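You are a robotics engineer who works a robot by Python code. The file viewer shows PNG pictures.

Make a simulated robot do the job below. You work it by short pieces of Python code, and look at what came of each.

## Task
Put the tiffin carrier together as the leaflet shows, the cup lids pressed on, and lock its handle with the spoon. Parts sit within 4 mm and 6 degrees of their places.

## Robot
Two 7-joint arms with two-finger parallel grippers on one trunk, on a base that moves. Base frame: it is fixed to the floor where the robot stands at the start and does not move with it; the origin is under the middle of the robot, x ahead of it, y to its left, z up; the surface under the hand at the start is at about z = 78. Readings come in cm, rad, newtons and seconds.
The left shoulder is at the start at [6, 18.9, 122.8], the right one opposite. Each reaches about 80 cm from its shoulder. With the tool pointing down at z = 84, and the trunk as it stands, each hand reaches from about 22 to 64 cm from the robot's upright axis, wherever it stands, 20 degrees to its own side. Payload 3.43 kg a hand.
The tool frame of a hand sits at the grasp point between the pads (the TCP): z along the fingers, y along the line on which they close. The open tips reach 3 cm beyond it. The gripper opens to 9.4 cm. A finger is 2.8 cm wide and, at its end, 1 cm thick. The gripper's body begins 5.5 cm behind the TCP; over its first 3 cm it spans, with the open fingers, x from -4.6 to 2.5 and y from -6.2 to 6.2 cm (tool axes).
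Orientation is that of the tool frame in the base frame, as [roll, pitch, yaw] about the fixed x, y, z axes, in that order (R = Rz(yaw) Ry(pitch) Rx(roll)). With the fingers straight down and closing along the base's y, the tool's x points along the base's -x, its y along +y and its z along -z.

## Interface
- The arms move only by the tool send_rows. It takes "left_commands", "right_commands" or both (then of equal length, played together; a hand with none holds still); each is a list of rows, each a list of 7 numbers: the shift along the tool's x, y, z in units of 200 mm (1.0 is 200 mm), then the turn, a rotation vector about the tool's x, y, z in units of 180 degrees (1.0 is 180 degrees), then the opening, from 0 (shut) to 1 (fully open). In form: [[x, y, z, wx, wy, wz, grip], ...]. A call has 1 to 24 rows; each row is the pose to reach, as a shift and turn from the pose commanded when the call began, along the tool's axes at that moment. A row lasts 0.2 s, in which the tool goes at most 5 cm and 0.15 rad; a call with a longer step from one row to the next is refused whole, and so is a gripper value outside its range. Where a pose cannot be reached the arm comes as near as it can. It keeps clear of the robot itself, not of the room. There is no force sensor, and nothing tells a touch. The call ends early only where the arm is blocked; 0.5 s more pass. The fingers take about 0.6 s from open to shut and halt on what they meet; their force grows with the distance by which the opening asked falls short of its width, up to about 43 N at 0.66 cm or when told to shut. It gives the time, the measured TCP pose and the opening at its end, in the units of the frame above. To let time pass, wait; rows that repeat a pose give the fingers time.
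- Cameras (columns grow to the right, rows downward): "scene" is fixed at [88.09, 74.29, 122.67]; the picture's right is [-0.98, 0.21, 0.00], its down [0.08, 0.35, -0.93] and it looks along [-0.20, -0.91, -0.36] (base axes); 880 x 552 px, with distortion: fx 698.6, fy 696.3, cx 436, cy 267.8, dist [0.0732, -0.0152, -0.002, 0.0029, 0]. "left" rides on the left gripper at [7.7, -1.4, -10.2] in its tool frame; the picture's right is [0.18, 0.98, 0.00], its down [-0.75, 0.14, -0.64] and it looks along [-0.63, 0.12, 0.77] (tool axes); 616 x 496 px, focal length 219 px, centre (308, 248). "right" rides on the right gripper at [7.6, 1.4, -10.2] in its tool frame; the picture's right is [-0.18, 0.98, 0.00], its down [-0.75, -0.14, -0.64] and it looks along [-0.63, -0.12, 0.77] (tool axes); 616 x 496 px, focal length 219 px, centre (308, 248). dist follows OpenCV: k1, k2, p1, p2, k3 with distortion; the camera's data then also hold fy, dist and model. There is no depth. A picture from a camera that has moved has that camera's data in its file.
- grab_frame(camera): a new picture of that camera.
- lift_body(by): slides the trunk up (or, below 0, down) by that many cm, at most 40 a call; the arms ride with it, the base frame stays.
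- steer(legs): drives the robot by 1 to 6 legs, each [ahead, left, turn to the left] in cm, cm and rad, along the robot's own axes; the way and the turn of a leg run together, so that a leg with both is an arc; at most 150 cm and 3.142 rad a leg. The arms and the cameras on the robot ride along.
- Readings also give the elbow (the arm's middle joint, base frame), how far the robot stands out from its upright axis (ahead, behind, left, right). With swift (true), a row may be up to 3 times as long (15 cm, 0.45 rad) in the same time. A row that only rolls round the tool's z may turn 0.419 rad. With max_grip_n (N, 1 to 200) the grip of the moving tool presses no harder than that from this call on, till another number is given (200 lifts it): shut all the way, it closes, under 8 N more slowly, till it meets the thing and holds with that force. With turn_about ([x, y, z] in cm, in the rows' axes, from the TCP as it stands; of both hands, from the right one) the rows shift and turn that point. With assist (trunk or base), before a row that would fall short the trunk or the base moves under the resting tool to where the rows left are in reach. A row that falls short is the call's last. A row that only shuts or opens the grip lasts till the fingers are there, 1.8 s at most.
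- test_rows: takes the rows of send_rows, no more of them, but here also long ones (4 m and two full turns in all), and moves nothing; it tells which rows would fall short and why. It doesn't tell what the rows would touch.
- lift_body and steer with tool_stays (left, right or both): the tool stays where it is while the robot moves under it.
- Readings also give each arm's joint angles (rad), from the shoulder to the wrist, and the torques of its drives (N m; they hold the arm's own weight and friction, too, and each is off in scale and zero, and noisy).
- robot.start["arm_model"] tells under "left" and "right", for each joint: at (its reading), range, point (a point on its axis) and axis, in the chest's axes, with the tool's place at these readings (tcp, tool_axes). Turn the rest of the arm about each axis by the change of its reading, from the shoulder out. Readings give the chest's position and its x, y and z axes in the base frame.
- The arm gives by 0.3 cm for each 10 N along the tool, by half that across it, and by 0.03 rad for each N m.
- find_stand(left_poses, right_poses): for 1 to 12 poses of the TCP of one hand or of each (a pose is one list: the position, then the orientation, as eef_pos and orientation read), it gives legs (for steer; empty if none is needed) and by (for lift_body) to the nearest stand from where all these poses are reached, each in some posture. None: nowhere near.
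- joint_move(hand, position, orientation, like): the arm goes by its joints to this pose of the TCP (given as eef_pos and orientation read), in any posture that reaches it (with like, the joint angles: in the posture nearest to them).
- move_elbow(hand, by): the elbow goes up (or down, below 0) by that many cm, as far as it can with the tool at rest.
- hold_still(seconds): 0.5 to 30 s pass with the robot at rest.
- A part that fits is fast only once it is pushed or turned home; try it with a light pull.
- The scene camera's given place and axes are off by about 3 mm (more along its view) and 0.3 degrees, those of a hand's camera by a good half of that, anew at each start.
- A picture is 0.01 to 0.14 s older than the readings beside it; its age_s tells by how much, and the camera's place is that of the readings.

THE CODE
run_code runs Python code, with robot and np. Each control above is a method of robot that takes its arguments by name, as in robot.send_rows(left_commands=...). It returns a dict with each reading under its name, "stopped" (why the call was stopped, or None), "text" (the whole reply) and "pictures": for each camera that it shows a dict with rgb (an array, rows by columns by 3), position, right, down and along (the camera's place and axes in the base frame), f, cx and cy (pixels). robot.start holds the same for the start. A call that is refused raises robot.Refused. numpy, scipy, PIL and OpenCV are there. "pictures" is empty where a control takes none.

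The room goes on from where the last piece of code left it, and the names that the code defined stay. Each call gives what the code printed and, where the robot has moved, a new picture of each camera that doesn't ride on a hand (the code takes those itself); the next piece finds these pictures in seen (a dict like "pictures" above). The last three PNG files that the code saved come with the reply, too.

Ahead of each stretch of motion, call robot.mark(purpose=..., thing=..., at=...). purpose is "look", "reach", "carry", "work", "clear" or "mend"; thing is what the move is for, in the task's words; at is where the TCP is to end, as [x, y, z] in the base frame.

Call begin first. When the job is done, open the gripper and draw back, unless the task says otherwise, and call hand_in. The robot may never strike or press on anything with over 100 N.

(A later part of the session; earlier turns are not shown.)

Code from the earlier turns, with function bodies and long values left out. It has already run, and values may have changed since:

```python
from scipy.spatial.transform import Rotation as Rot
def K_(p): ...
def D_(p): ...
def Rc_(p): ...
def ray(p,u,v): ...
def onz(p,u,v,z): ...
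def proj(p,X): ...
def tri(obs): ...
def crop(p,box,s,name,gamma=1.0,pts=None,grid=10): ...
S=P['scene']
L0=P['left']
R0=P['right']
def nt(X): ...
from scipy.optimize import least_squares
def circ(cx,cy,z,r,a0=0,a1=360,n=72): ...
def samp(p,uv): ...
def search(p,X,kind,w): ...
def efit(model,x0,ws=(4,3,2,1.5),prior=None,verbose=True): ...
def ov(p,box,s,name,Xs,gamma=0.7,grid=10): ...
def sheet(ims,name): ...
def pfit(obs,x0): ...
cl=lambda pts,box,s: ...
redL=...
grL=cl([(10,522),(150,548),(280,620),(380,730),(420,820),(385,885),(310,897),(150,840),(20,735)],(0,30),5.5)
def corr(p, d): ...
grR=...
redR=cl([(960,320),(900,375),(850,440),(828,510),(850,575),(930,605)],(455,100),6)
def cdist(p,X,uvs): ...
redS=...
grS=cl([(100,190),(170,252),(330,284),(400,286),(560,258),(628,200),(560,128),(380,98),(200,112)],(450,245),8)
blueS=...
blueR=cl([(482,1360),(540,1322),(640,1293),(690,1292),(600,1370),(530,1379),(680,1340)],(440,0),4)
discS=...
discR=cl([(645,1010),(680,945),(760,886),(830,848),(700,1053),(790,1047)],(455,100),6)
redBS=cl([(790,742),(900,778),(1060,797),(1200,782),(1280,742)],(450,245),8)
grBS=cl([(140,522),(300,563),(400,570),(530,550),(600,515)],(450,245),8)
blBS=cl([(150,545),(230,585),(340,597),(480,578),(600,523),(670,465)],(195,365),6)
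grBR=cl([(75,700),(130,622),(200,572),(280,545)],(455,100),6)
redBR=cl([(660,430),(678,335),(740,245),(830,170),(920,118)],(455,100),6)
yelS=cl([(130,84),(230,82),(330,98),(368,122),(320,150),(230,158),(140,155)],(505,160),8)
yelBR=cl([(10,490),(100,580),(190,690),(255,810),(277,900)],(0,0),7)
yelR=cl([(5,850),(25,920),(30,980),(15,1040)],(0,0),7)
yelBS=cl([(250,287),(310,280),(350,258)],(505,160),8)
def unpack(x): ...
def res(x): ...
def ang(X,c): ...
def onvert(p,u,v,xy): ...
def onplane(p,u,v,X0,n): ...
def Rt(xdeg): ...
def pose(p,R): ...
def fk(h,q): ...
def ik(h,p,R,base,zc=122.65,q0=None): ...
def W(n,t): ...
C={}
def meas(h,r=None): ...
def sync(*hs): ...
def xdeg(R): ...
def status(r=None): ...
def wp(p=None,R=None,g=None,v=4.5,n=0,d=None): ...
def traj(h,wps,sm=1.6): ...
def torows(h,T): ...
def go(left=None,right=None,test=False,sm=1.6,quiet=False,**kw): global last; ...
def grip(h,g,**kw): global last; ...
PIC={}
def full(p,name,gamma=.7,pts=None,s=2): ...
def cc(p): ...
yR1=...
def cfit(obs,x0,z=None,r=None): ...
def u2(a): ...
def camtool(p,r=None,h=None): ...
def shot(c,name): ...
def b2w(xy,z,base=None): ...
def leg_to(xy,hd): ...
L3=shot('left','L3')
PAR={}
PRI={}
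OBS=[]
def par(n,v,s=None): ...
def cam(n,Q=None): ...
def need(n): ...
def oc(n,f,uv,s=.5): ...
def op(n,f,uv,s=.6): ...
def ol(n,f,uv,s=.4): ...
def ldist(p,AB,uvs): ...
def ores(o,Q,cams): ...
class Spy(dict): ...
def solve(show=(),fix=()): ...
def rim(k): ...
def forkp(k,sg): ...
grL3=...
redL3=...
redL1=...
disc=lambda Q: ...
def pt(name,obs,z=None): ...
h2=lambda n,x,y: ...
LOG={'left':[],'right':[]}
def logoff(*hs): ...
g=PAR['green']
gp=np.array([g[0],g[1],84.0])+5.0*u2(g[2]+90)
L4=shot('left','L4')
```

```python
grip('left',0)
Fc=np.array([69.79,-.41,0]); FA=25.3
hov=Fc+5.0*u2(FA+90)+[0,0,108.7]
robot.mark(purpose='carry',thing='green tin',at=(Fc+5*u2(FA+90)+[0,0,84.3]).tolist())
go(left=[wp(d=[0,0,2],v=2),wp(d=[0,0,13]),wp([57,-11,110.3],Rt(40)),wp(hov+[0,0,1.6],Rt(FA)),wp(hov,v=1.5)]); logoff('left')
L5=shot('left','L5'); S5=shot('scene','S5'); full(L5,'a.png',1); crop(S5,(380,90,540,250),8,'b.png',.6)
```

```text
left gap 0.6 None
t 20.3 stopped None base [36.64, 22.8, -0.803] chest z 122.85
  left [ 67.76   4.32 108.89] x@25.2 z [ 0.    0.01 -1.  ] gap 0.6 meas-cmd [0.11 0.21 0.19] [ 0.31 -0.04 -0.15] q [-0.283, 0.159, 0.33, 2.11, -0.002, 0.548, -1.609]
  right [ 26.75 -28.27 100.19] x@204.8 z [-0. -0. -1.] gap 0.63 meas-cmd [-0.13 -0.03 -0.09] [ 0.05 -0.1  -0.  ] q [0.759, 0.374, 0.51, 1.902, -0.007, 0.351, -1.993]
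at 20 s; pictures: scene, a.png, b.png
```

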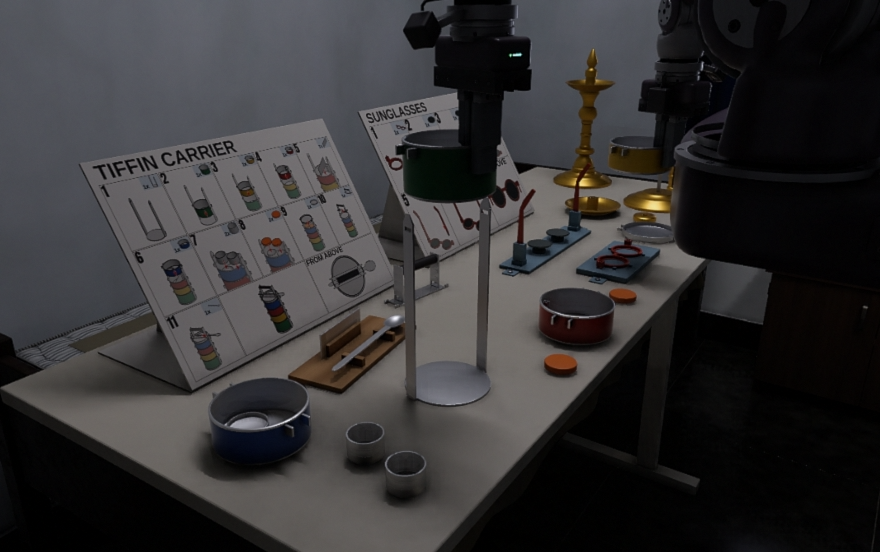

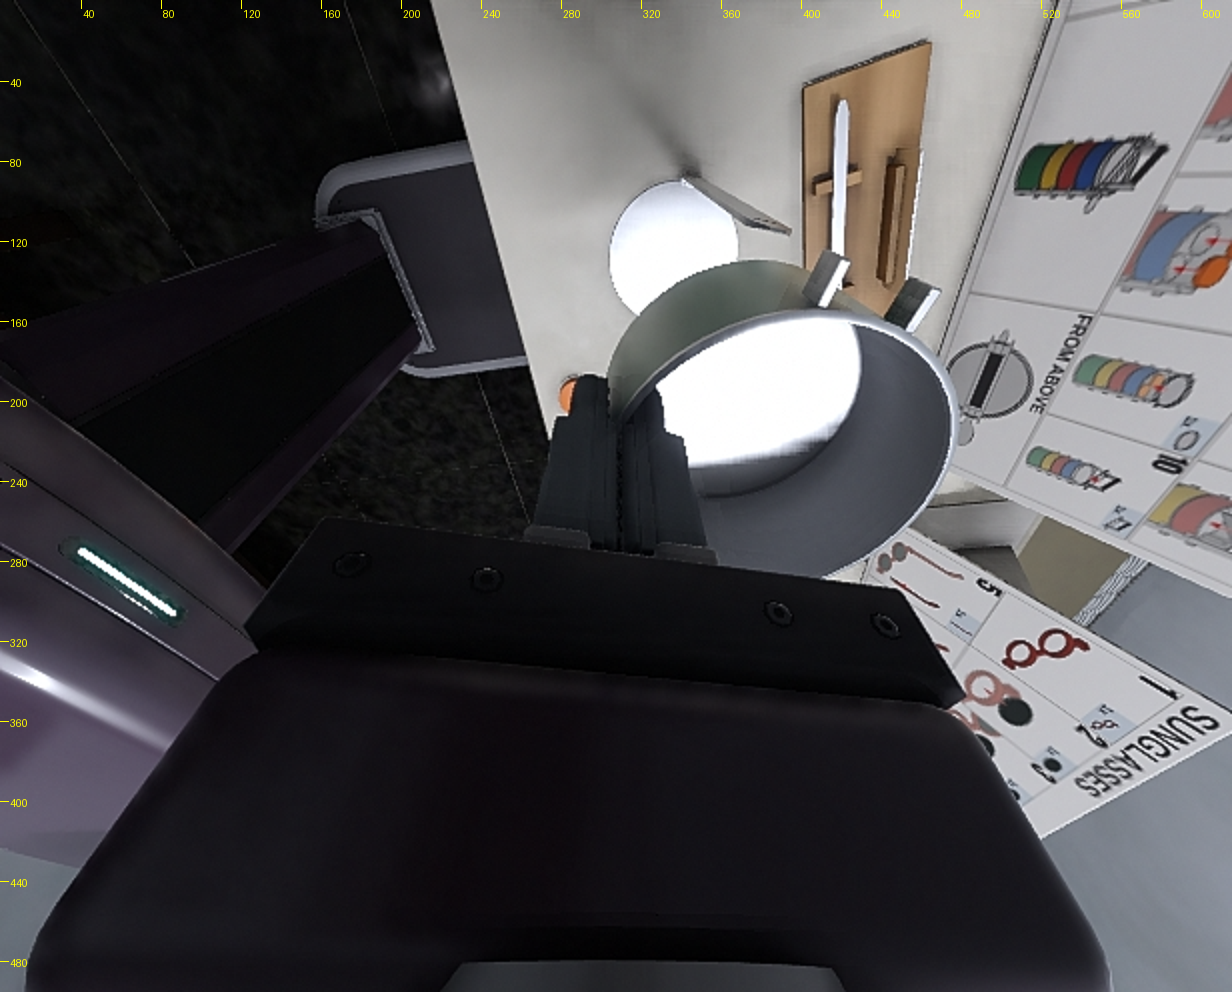

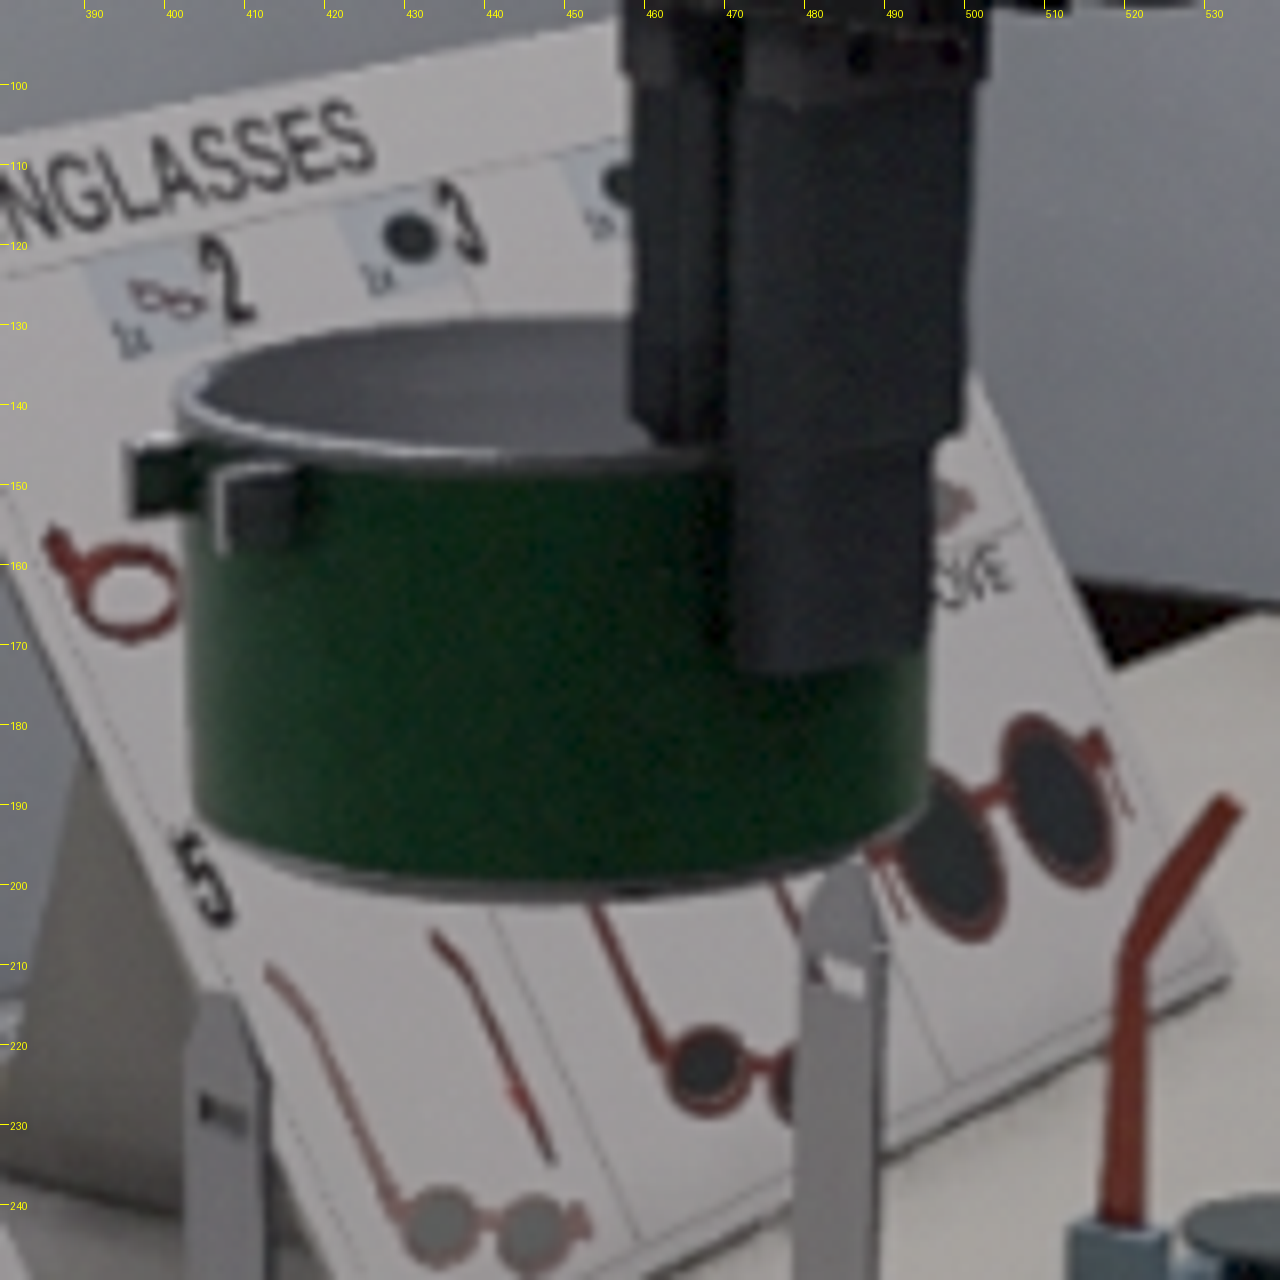

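```python
crop(L5,(290,75,490,300),6,'a.png',1.2); crop(L5,(325,75,415,140),16,'b.png',1.3,grid=5)
i1=crop(S,(396,206,420,240),24,'t.png',.7,grid=2); i2=crop(S,(472,190,496,224),24,'t.png',.7,grid=2); sheet([i1,i2],'c.png')
```

```text
at 20 s; pictures: b.png, t.png, c.png
```

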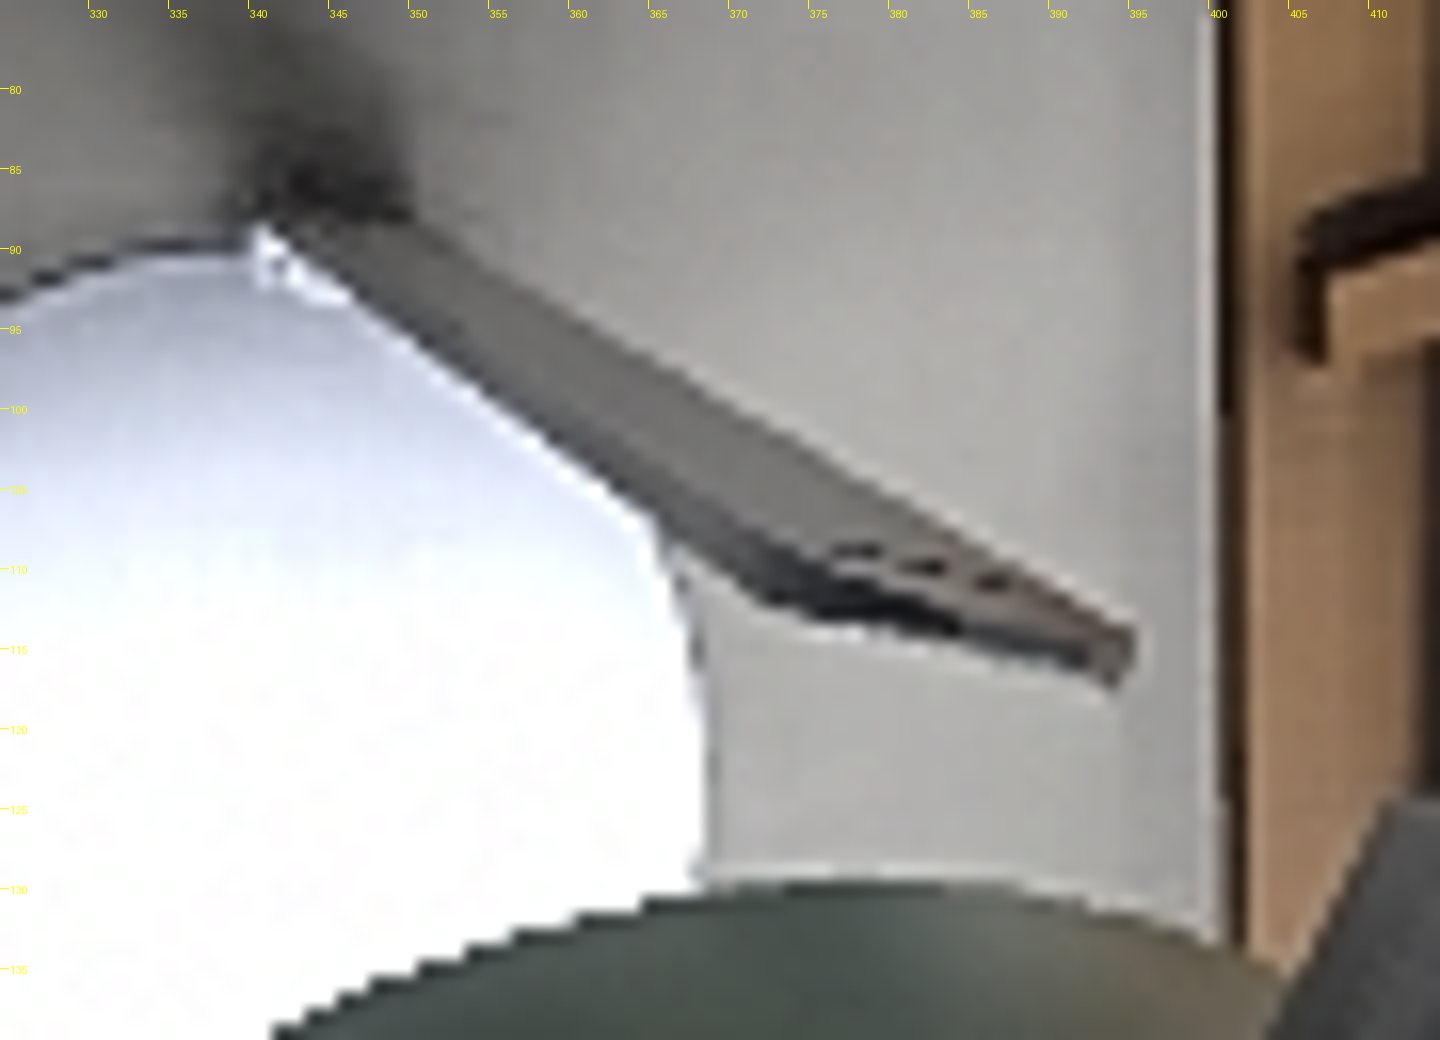

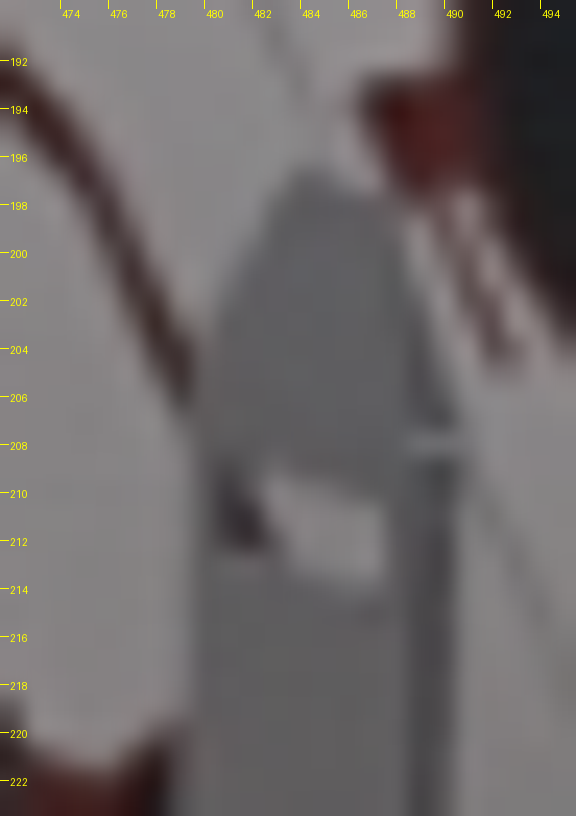

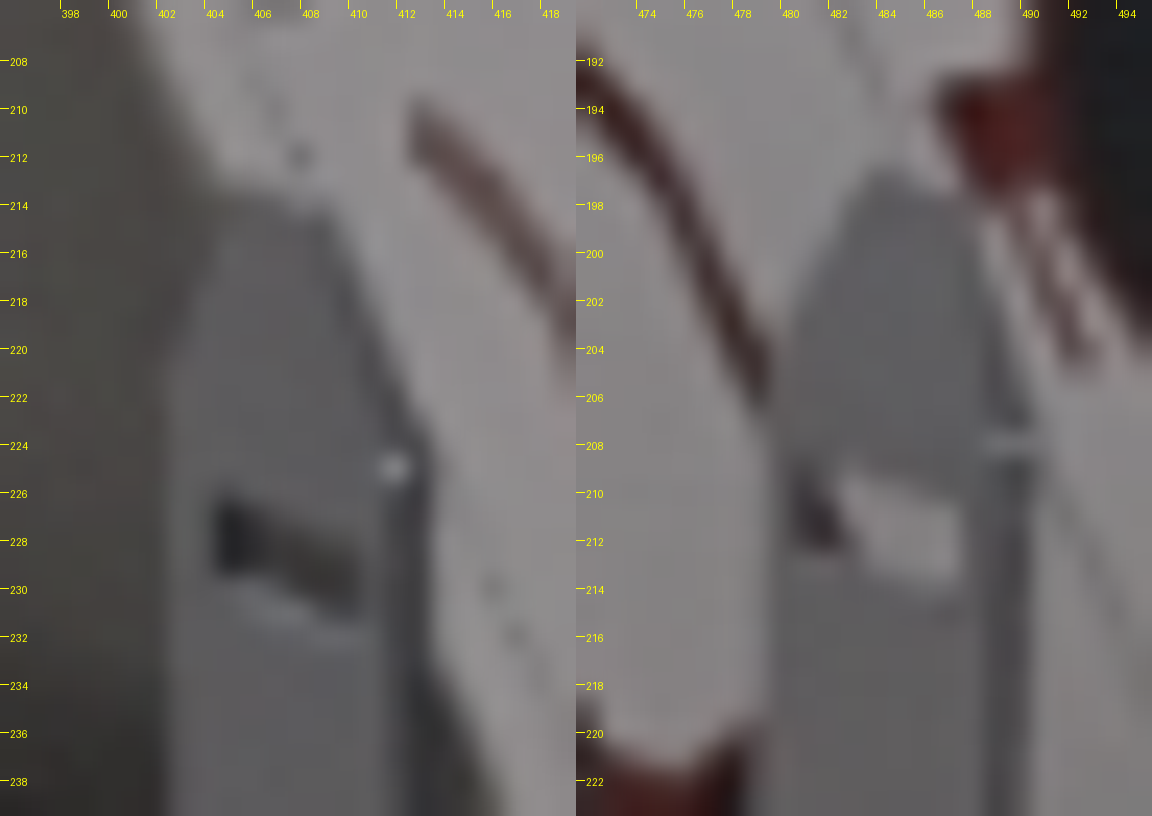

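View /workdir/runs/start0/a.png

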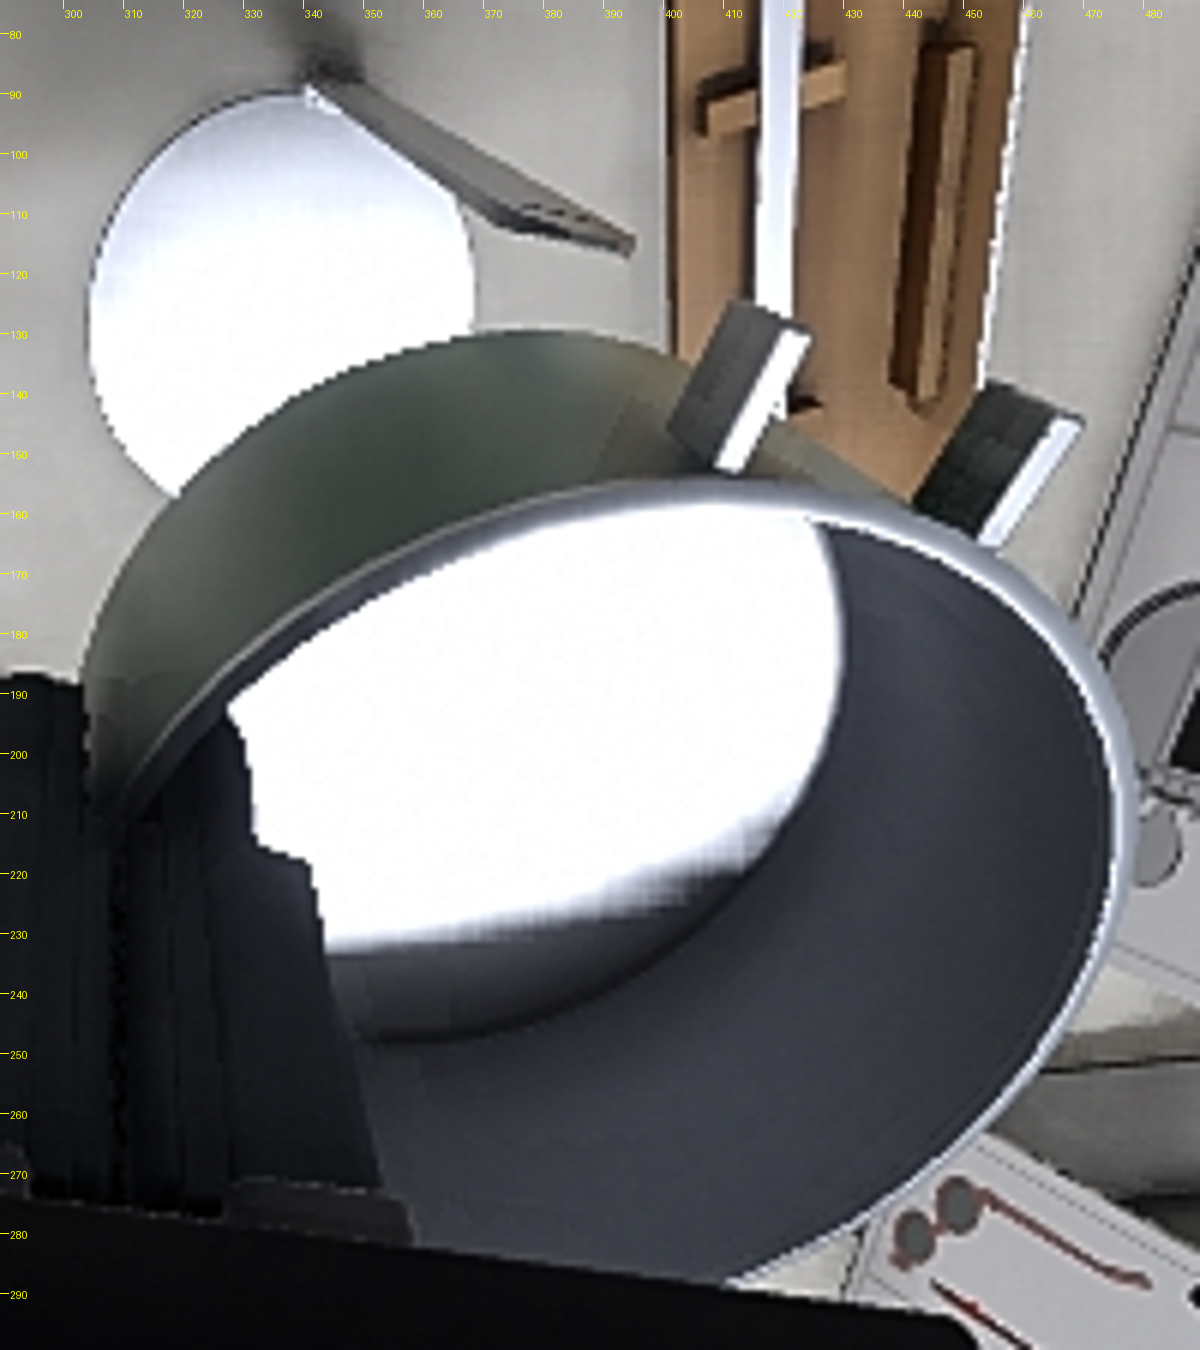

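```python
par('post',[5.45,.25,.75,23.2,22.1,.3,21.3,.55,.28],[.3,.1,.2,1,1,.2,1,.2,.1]); PAR['frame'][2]=25.3
def FP(Q,a,b,z): f=Q['frame']; return np.array([f[0],f[1],Q['zt'][0]+z])+a*u2(f[2])+b*u2(f[2]+90)
def pedge(side,face,sb,z0=.3,z1=22):
    def f(Q): ri,th,hw=Q['post'][:3]; a=side*(ri+face*th); return [FP(Q,a,sb*hw,z0),FP(Q,a,sb*hw,z1)]
    return f
def autol(n,f,w=1.5,kind='edge',N=14,s=.5):
    A,B=np.array(f(PAR)); q,nn,ok=search(cam(n),A+np.linspace(0,1,N)[:,None]*(B-A),kind,w); ol(n,f,q[ok],s); return q[ok]
def autoc(n,f,w=1.5,kind='edge',s=.6,sel=None,step=6):
    X=f(PAR); q,nn,ok=search(cam(n),X,kind,w)
    if sel is not None: ok&=sel(X,q)
    q=q[ok][::step]; oc(n,f,q,s); return q
ol('S',pedge(1,1,-1),[(402.5,224),(402.5,234),(405.3,345),(405.6,360)]);ol('S',pedge(1,0,1),[(413.4,226),(413.4,231),(415.1,345),(415.3,360),(415.5,390)])
ol('S',pedge(1,1,1),[(411.5,228),(411.6,236)]);ol('S',pedge(-1,0,1),[(488.4,214),(488.3,221)])
ol('S',pedge(-1,0,-1),[(479.5,212),(479.4,218),(476.2,345),(476,360)]);ol('S',pedge(-1,1,1),[(490.6,212),(490.5,220),(486.3,345),(485.8,360)])
def ptip(side): return lambda Q:[FP(Q,side*(Q['post'][0]+Q['post'][1]/2),0,Q['post'][3])]
op('S',ptip(1),[(407,213.4)],.5);op('S',ptip(-1),[(485.8,197.1)],.5)
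def slot(side,face):
    def f(Q):
        ri,th,hw,H,Hs,tw,zs,sw,sh=Q['post']; return [FP(Q,side*(ri+face*th),b*sw,zs+c*sh) for b,c in((-1,1),(1,1),(1,-1),(-1,-1))]
    return f
op('S',slot(1,1),[(404.2,225.7),(410.6,228.0),(410.6,232.8),(404.2,230.6)],.6)
op('S',slot(-1,0),[(480.6,208.4),(487.5,210.3),(487.5,215.2),(480.6,213.3)],.6)
c16=lambda pts:cl(pts,(325,75),16)
ol('L5',pedge(1,1,-1),c16([(430,232),(600,335),(800,445),(1000,555)]));ol('L5',pedge(1,0,1),c16([(370,315),(500,408),(640,512),(730,575)]))
op('L5',lambda Q:[FP(Q,Q['post'][0]+s*Q['post'][1],-Q['post'][5],Q['post'][3]) for s in(1,0)],c16([(1140,632),(1116,692)]),.7)
c6=lambda pts:cl(pts,(290,75),6); c8=lambda pts:cl(pts,(380,90),8)
oc('L5',disc,c6([(280,95),(200,120),(130,185),(93,270),(91,370),(125,450),(170,493),(466,240),(475,300)]))
def TM(v): return np.array(v[:3]),Rot.from_rotvec(np.radians([v[3],v[4],0])).as_matrix()@Rot.from_euler('z',v[5],degrees=True).as_matrix()
def TP(v,X): o,R=TM(v); return o+np.atleast_2d(X)@R.T
par('fl',.65,.15)
def tinc(k,hk,what):
    def f(Q):
        rr=Q['rr'][0];h=Q[hk][0]
        z,r={'rim':(0,rr),'bot':(-h+Q['rb'][0],rr+.14),'floor':(-h+Q['fl'][0],rr-.15)}[what]
        return TP(Q[k],circ(0,0,z,r,n=240))
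    return f
def tinf(k,sg): return lambda Q:TP(Q[k],[[s1*Q['fork'][0],s2*Q['fork'][1],-Q['fork'][2]] for s1,s2 in sg])
def tins(k,hk,n,sg):
    o=np.array(PIC[n]['position'])
    def f(Q):
        c,R=TM(Q[k]); d=R.T@(o-c); r=Q['rr'][0]+.14; a=np.arctan2(d[1],d[0])+sg*np.arccos(r/np.hypot(d[0],d[1])); return TP(Q[k],[[r*np.cos(a),r*np.sin(a),z] for z in(0,-Q[hk][0])])
    return f
par('g5',[69.7,-.3,108.9,0,0,25])
oc('L5',tinc('g5','gh','rim'),c6([(160,765),(250,670),(370,580),(500,520),(640,492),(760,492),(880,518),(990,572),(1075,660),(1123,780),(1118,900),(1060,1040),(960,1150),(850,1225),(740,1280)]),.7)
oc('L5',tinc('g5','gh','bot'),c6([(82,670),(115,580),(190,487),(290,405),(400,355),(520,331),(620,341),(680,362)]))
oc('L5',tinc('g5','gh','floor'),c6([(822,530),(842,650),(825,760),(760,865),(640,965),(520,1022),(400,1042)]),1)
op('L5',tinf('g5',[(1,1),(1,-1)]),c6([(800,333),(1070,421)]))
oc('S5',tinc('g5','gh','rim'),c8([(188,400),(240,432),(340,448),(480,457),(600,459),(700,455),(230,355),(330,330),(480,319),(600,317)]))
oc('S5',tinc('g5','gh','bot'),c8([(215,828),(280,857),(400,879),(560,887),(700,880),(820,860),(900,828)]))
ol('S5',tins('g5','gh','S5',-1),c8([(183,560),(187,680),(190,780)]));ol('S5',tins('g5','gh','S5',1),c8([(930,680),(928,780)]))
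op('S5',tinf('g5',[(1,-1),(1,1)]),c8([(130,447),(217,472)]),.7)
c5=lambda pts:cl(pts,(240,100),5)
oc('L4',rim('green'),c5([(345,570),(450,450),(600,345),(760,282),(900,273),(1050,305),(1160,380),(1222,500),(1215,640),(1140,790),(1000,895),(315,660),(315,770),(350,855)]),.7)
op('L4',forkp('green',[(1,1),(1,-1)]),c5([(903,130),(1158,189)]))
solve(show=['dscene','dleft','nL5','zt','rr','gh','rb','fl','frame','fr','fork','post','g5'])
def rel(v):
    f=PAR['frame']; d=np.array(v[:2])-f[:2]; return 'along %.2f across %.2f z %.2f tilt %.1f %.1f ang %.1f'%(d@u2(f[2])[:2],d@u2(f[2]+90)[:2],v[2],v[3],v[4],(v[5]-f[2]+90)%180-90)
print(rel(PAR['g5']))
```

```text
dscene [-0.01 -0.01 -0.06  0.04 -0.18 -0.08] +- [0.15 0.15 0.22 0.05 0.08 0.06]
dleft [ 0.21  0.28  0.12 -0.07 -0.   -0.03] +- [0.07 0.11 0.12 0.09 0.1  0.1 ]
nL5 [ 0.04  0.07  0.05 -0.1  -0.05 -0.07] +- [0.07 0.07 0.07 0.1  0.09 0.1 ]
zt [77.79] +- [0.15]
rr [5.12] +- [0.01]
gh [6.12] +- [0.04]
rb [0.46] +- [0.04]
fl [0.39] +- [0.08]
frame [70.03 -0.22 24.84] +- [0.07 0.08 0.42]
fr [5.36] +- [0.02]
fork [6.11 1.2  0.27] +- [0.02 0.01 0.03]
post [ 5.45  0.27  0.82 23.15 22.1   0.58 21.37  0.6   0.29] +- [0.04 0.02 0.02 0.07 1.   0.06 0.06 0.04 0.03]
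g5 [ 69.93  -0.46 108.57  -0.67   1.11  20.65] +- [0.08 0.09 0.14 0.19 0.2  0.32]
along -0.19 across -0.18 z 108.57 tilt -0.7 1.1 ang -4.2
at 20 s; pictures: none, as the robot has not moved
```

```python
def place_pose(h,v,target_xyz,ang=None,level=1.0):
    # hand pose that takes the held part (pose v) to target, upright, along ang
    o,R=TM(v); a=PAR['frame'][2] if ang is None else ang
    a=a+180*np.round((v[5]-a)/180)
    _,Rd=TM([0,0,0,v[3]*(1-level),v[4]*(1-level),a]); D=Rd@R.T
    return np.array(target_xyz)+D@(C[h][0]-o), D@C[h][1]
f=PAR['frame']
p1,R1_=place_pose('left',PAR['g5'],[f[0],f[1],107.9],level=.8); print(p1-C['left'][0],xdeg(R1_))
go(left=[wp(p1,R1_,n=2),wp(d=[0,0,-4.7],v=1.2)],sm=1.0); logoff('left')
L6=shot('left','L6'); S6=shot('scene','S6'); crop(L6,(290,75,490,300),6,'a.png',1.2); crop(S6,(380,140,540,300),8,'b.png',.6)
```

```text
[-0.23  0.06 -0.66] 29.489486299580665
t 22.1 stopped None base [36.64, 22.8, -0.803] chest z 122.85
  left [ 67.37   4.11 103.53] x@29.3 z [ 0.01  0.01 -1.  ] gap 0.6 meas-cmd [-0.05 -0.06  0.19] [-0.01  0.06 -0.21] q [-0.305, 0.271, 0.421, 2.086, -0.045, 0.368, -1.475]
  right [ 26.75 -28.23 100.21] x@204.8 z [-0. -0. -1.] gap 0.63 meas-cmd [-0.13  0.01 -0.07] [ 0.05 -0.1  -0.  ] q [0.759, 0.374, 0.51, 1.902, -0.007, 0.351, -1.995]
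at 22 s; pictures: scene, a.png, b.png
```

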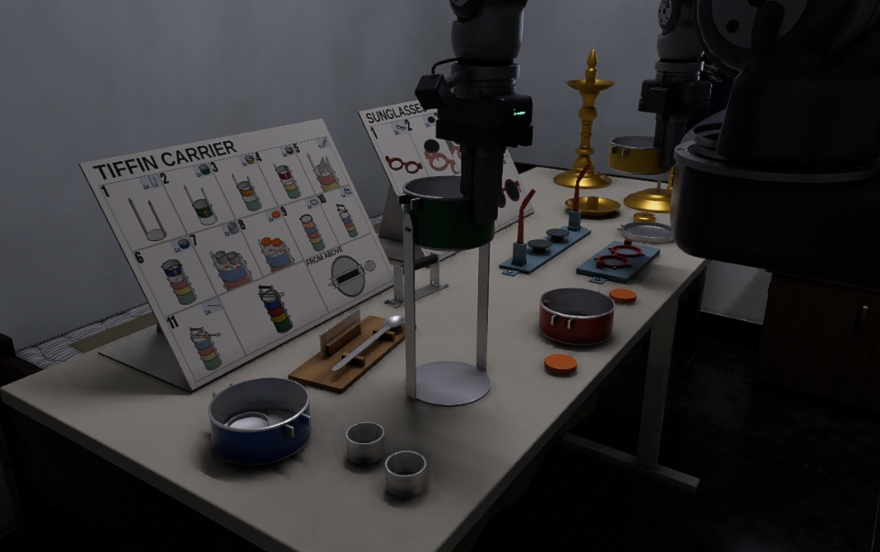

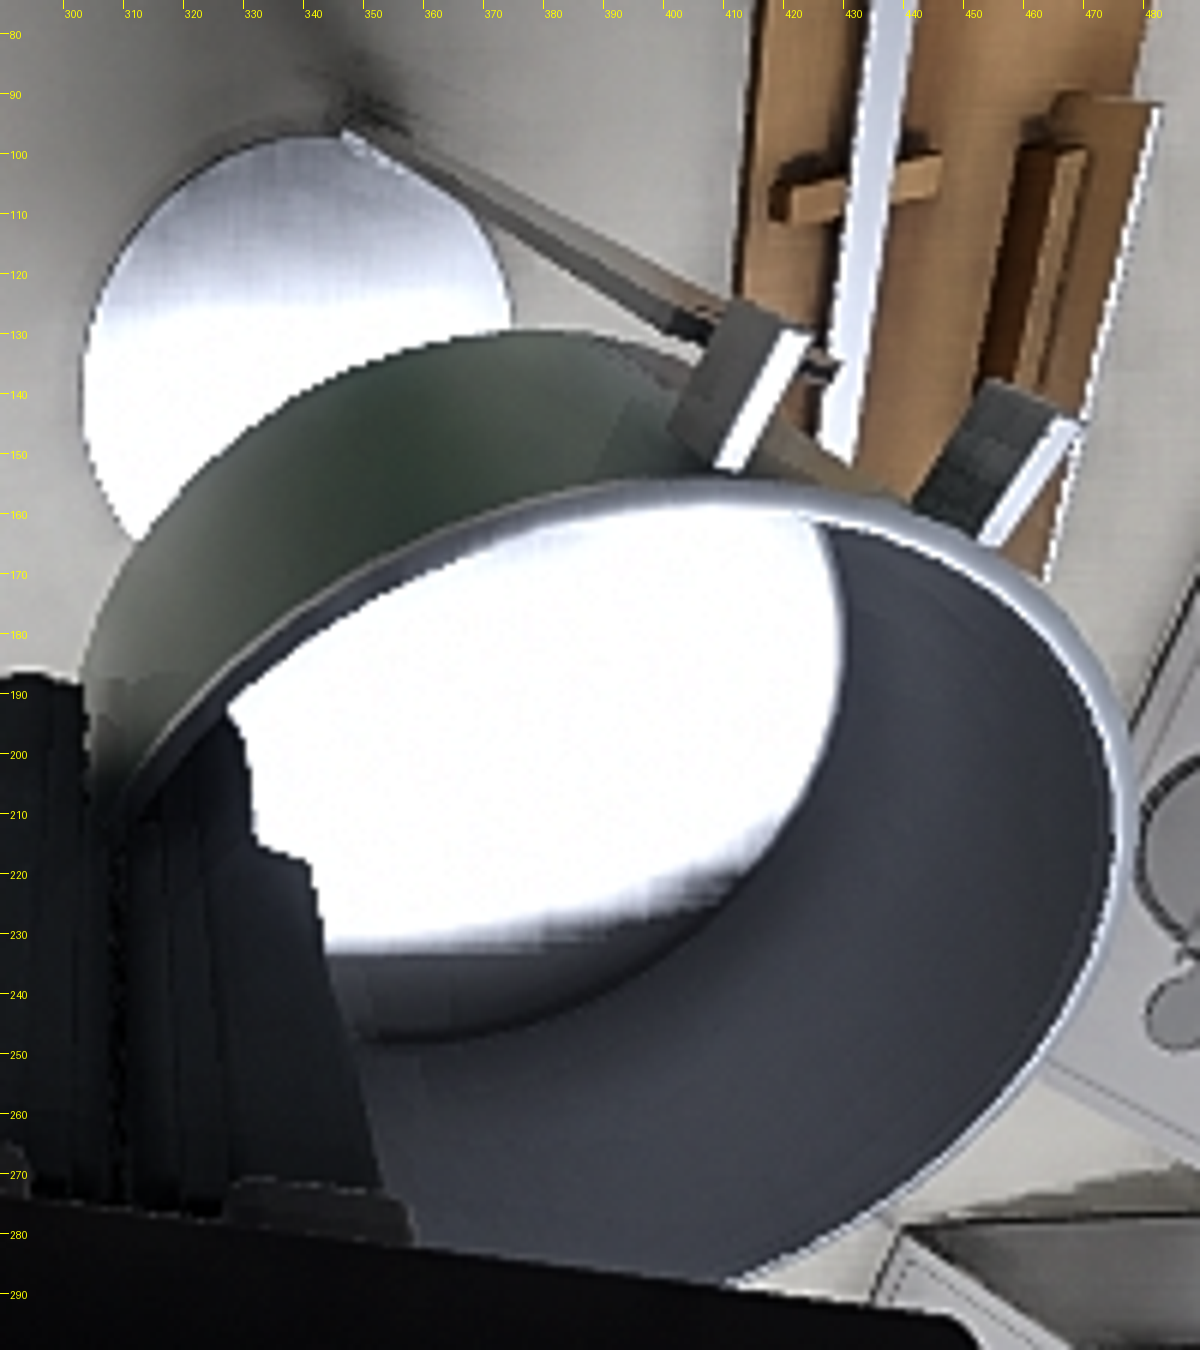

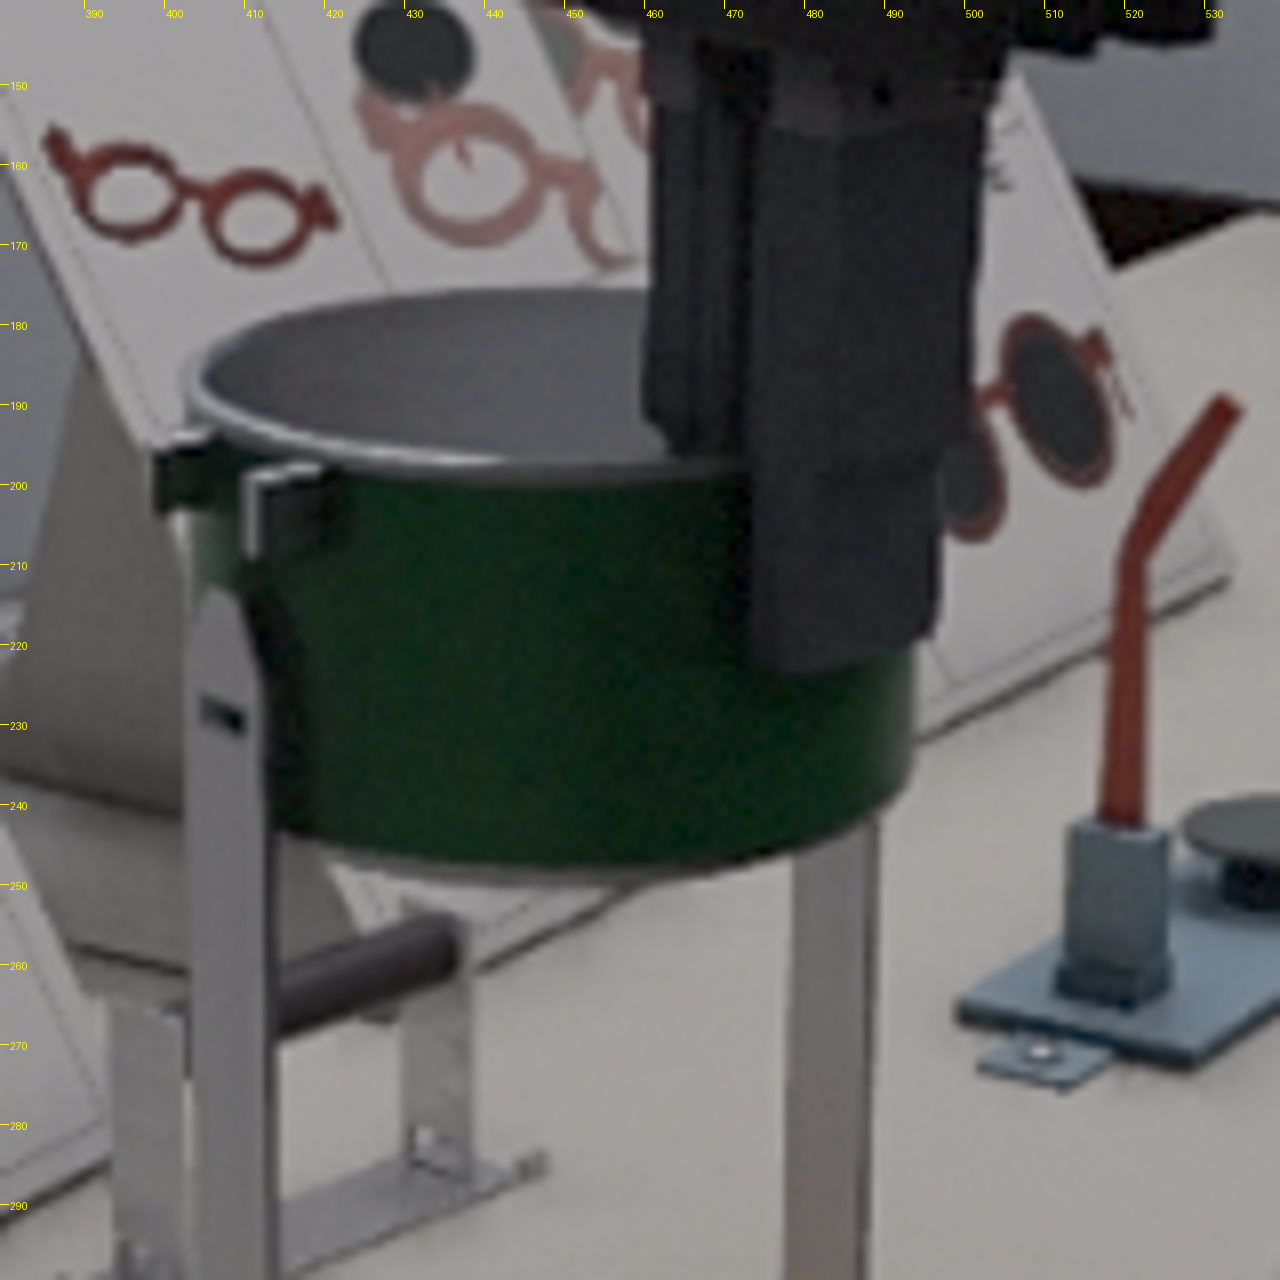

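```python
def copyobs(src,dst,kold,knew,hk,spec):
    for kind,what,uv,s in spec:
        if kind=='c': oc(dst,tinc(knew,hk,what),uv,s)
        else: op(dst,tinf(knew,what),uv,s)
gspec=[('c','rim',c6([(160,765),(250,670),(370,580),(500,520),(640,492),(760,492),(880,518),(990,572),(1075,660),(1123,780),(1118,900),(1060,1040),(960,1150),(850,1225),(740,1280)]),.7),
('c','bot',c6([(82,670),(115,580),(190,487),(290,405),(400,355),(520,331),(620,341),(680,362)]),.5),('c','floor',c6([(822,530),(842,650),(825,760),(760,865),(640,965),(520,1022),(400,1042)]),1),('p',[(1,1),(1,-1)],c6([(800,333),(1070,421)]),.6)]
par('g6',[70,-.2,103.3,0,0,25]); copyobs(0,'L6',0,'g6','gh',gspec)
oc('L6',disc,c6([(310,137),(220,158),(140,225),(90,330),(83,420),(105,490),(135,535),(495,250),(511,310)]))
ol('L6',pedge(1,0,1),c6([(400,165),(490,222),(600,292),(660,330)]));ol('L6',pedge(1,1,-1),c6([(430,145),(560,210),(700,285)]),.7)
op('L6',lambda Q:[FP(Q,Q['post'][0]+s*Q['post'][1],-Q['post'][5],Q['post'][3]) for s in(1,0)],c6([(843,362),(831,384)]),.8)
c8=lambda pts:cl(pts,(380,140),8)
oc('S6',tinc('g6','gh','rim'),c8([(193,385),(240,420),(340,450),(440,461),(580,470),(700,466),(250,330),(360,300),(500,288),(620,289)]))
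oc('S6',tinc('g6','gh','bot'),c8([(330,840),(430,860),(560,868),(700,860),(820,832),(885,800)]))
ol('S6',tins('g6','gh','S6',-1),c8([(190,560)]));ol('S6',tins('g6','gh','S6',1),c8([(916,680),(914,750)]))
op('S6',tinf('g6',[(1,-1),(1,1)]),c8([(157,447),(252,478)]),.7)
solve(show=['dscene','dleft','zt','frame','post','g5','g6']); print(rel(PAR['g5']));print(rel(PAR['g6']))
```

```text
dscene [-0.01 -0.03 -0.27  0.06 -0.16 -0.05] +- [0.14 0.15 0.21 0.05 0.08 0.06]
dleft [ 0.25  0.27  0.14 -0.07  0.04  0.  ] +- [0.07 0.11 0.12 0.08 0.09 0.09]
zt [77.78] +- [0.15]
frame [70.06 -0.18 24.75] +- [0.07 0.07 0.37]
post [ 5.45  0.27  0.82 23.18 22.1   0.49 21.41  0.6   0.29] +- [0.03 0.02 0.02 0.07 1.   0.06 0.06 0.04 0.03]
g5 [ 69.96  -0.41 108.6   -0.67   1.06  20.71] +- [0.07 0.09 0.15 0.19 0.2  0.31]
g6 [ 69.98  -0.39 103.16  -0.31   0.24  24.76] +- [0.07 0.09 0.15 0.2  0.21 0.31]
  bad 7 R0 c [ 0.7 -0.9 -1.5 -1.2  0.4 -0.3 -2.2 -1.6 -0.5 -0. ]
along -0.19 across -0.16 z 108.60 tilt -0.7 1.1 ang -4.0
along -0.16 across -0.16 z 103.16 tilt -0.3 0.2 ang 0.0
at 22 s; pictures: none, as the robot has not moved
```

```python
f=PAR['frame']; d=0.14*u2(f[2])+0.14*u2(f[2]+90); p=C['left'][0]+d
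go(left=[wp([p[0],p[1],102.5],v=1),wp([p[0],p[1],99.5],v=1.5),wp([p[0],p[1],86],v=3.5),wp([p[0],p[1],84.25],v=1)]); logoff('left')
L7=shot('left','L7'); S7=shot('scene','S7'); crop(L7,(290,75,490,300),6,'a.png',1.2); crop(S7,(380,190,560,420),6,'b.png',.6)
R5b=shot('right','R5b'); c6r=lambda pts:cl(pts,(115,120),6)
yspec=[('c','rim',c6r([(1100,575),(1000,450),(880,352),(720,283),(560,257),(400,268),(260,325),(150,420),(95,540),(105,680),(190,830),(330,955),(470,1030)]),.7),('c','bot',c6r([(450,138),(560,112),(680,105),(850,132),(1000,215),(1110,330),(1170,440)]),.5),('c','floor',c6r([(348,320),(325,450),(360,580),(460,715),(600,810),(780,862)]),1),('p',[(1,1),(1,-1)],c6r([(203,142),(517,87)]),.6)]
crop(R5b,(115,120,365,320),6,'c.png',.7,pts=sum([s[2] for s in yspec],[]))
```

```text
t 24.3 stopped None base [36.64, 22.81, -0.803] chest z 123.08
  left [67.3   4.38 84.64] x@29.3 z [ 0.01  0.01 -1.  ] gap 0.6 meas-cmd [-0.19  0.02  0.39] [-0.3   0.1  -0.21] q [-0.302, 0.637, 0.965, 1.503, -0.405, 0.04, -1.117]
  right [ 26.71 -28.2  100.22] x@204.8 z [-0. -0. -1.] gap 0.63 meas-cmd [-0.17  0.04 -0.06] [ 0.05 -0.1  -0.  ] q [0.759, 0.382, 0.515, 1.899, -0.007, 0.34, -1.995]
at 24 s; pictures: scene, a.png, b.png, c.png
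```

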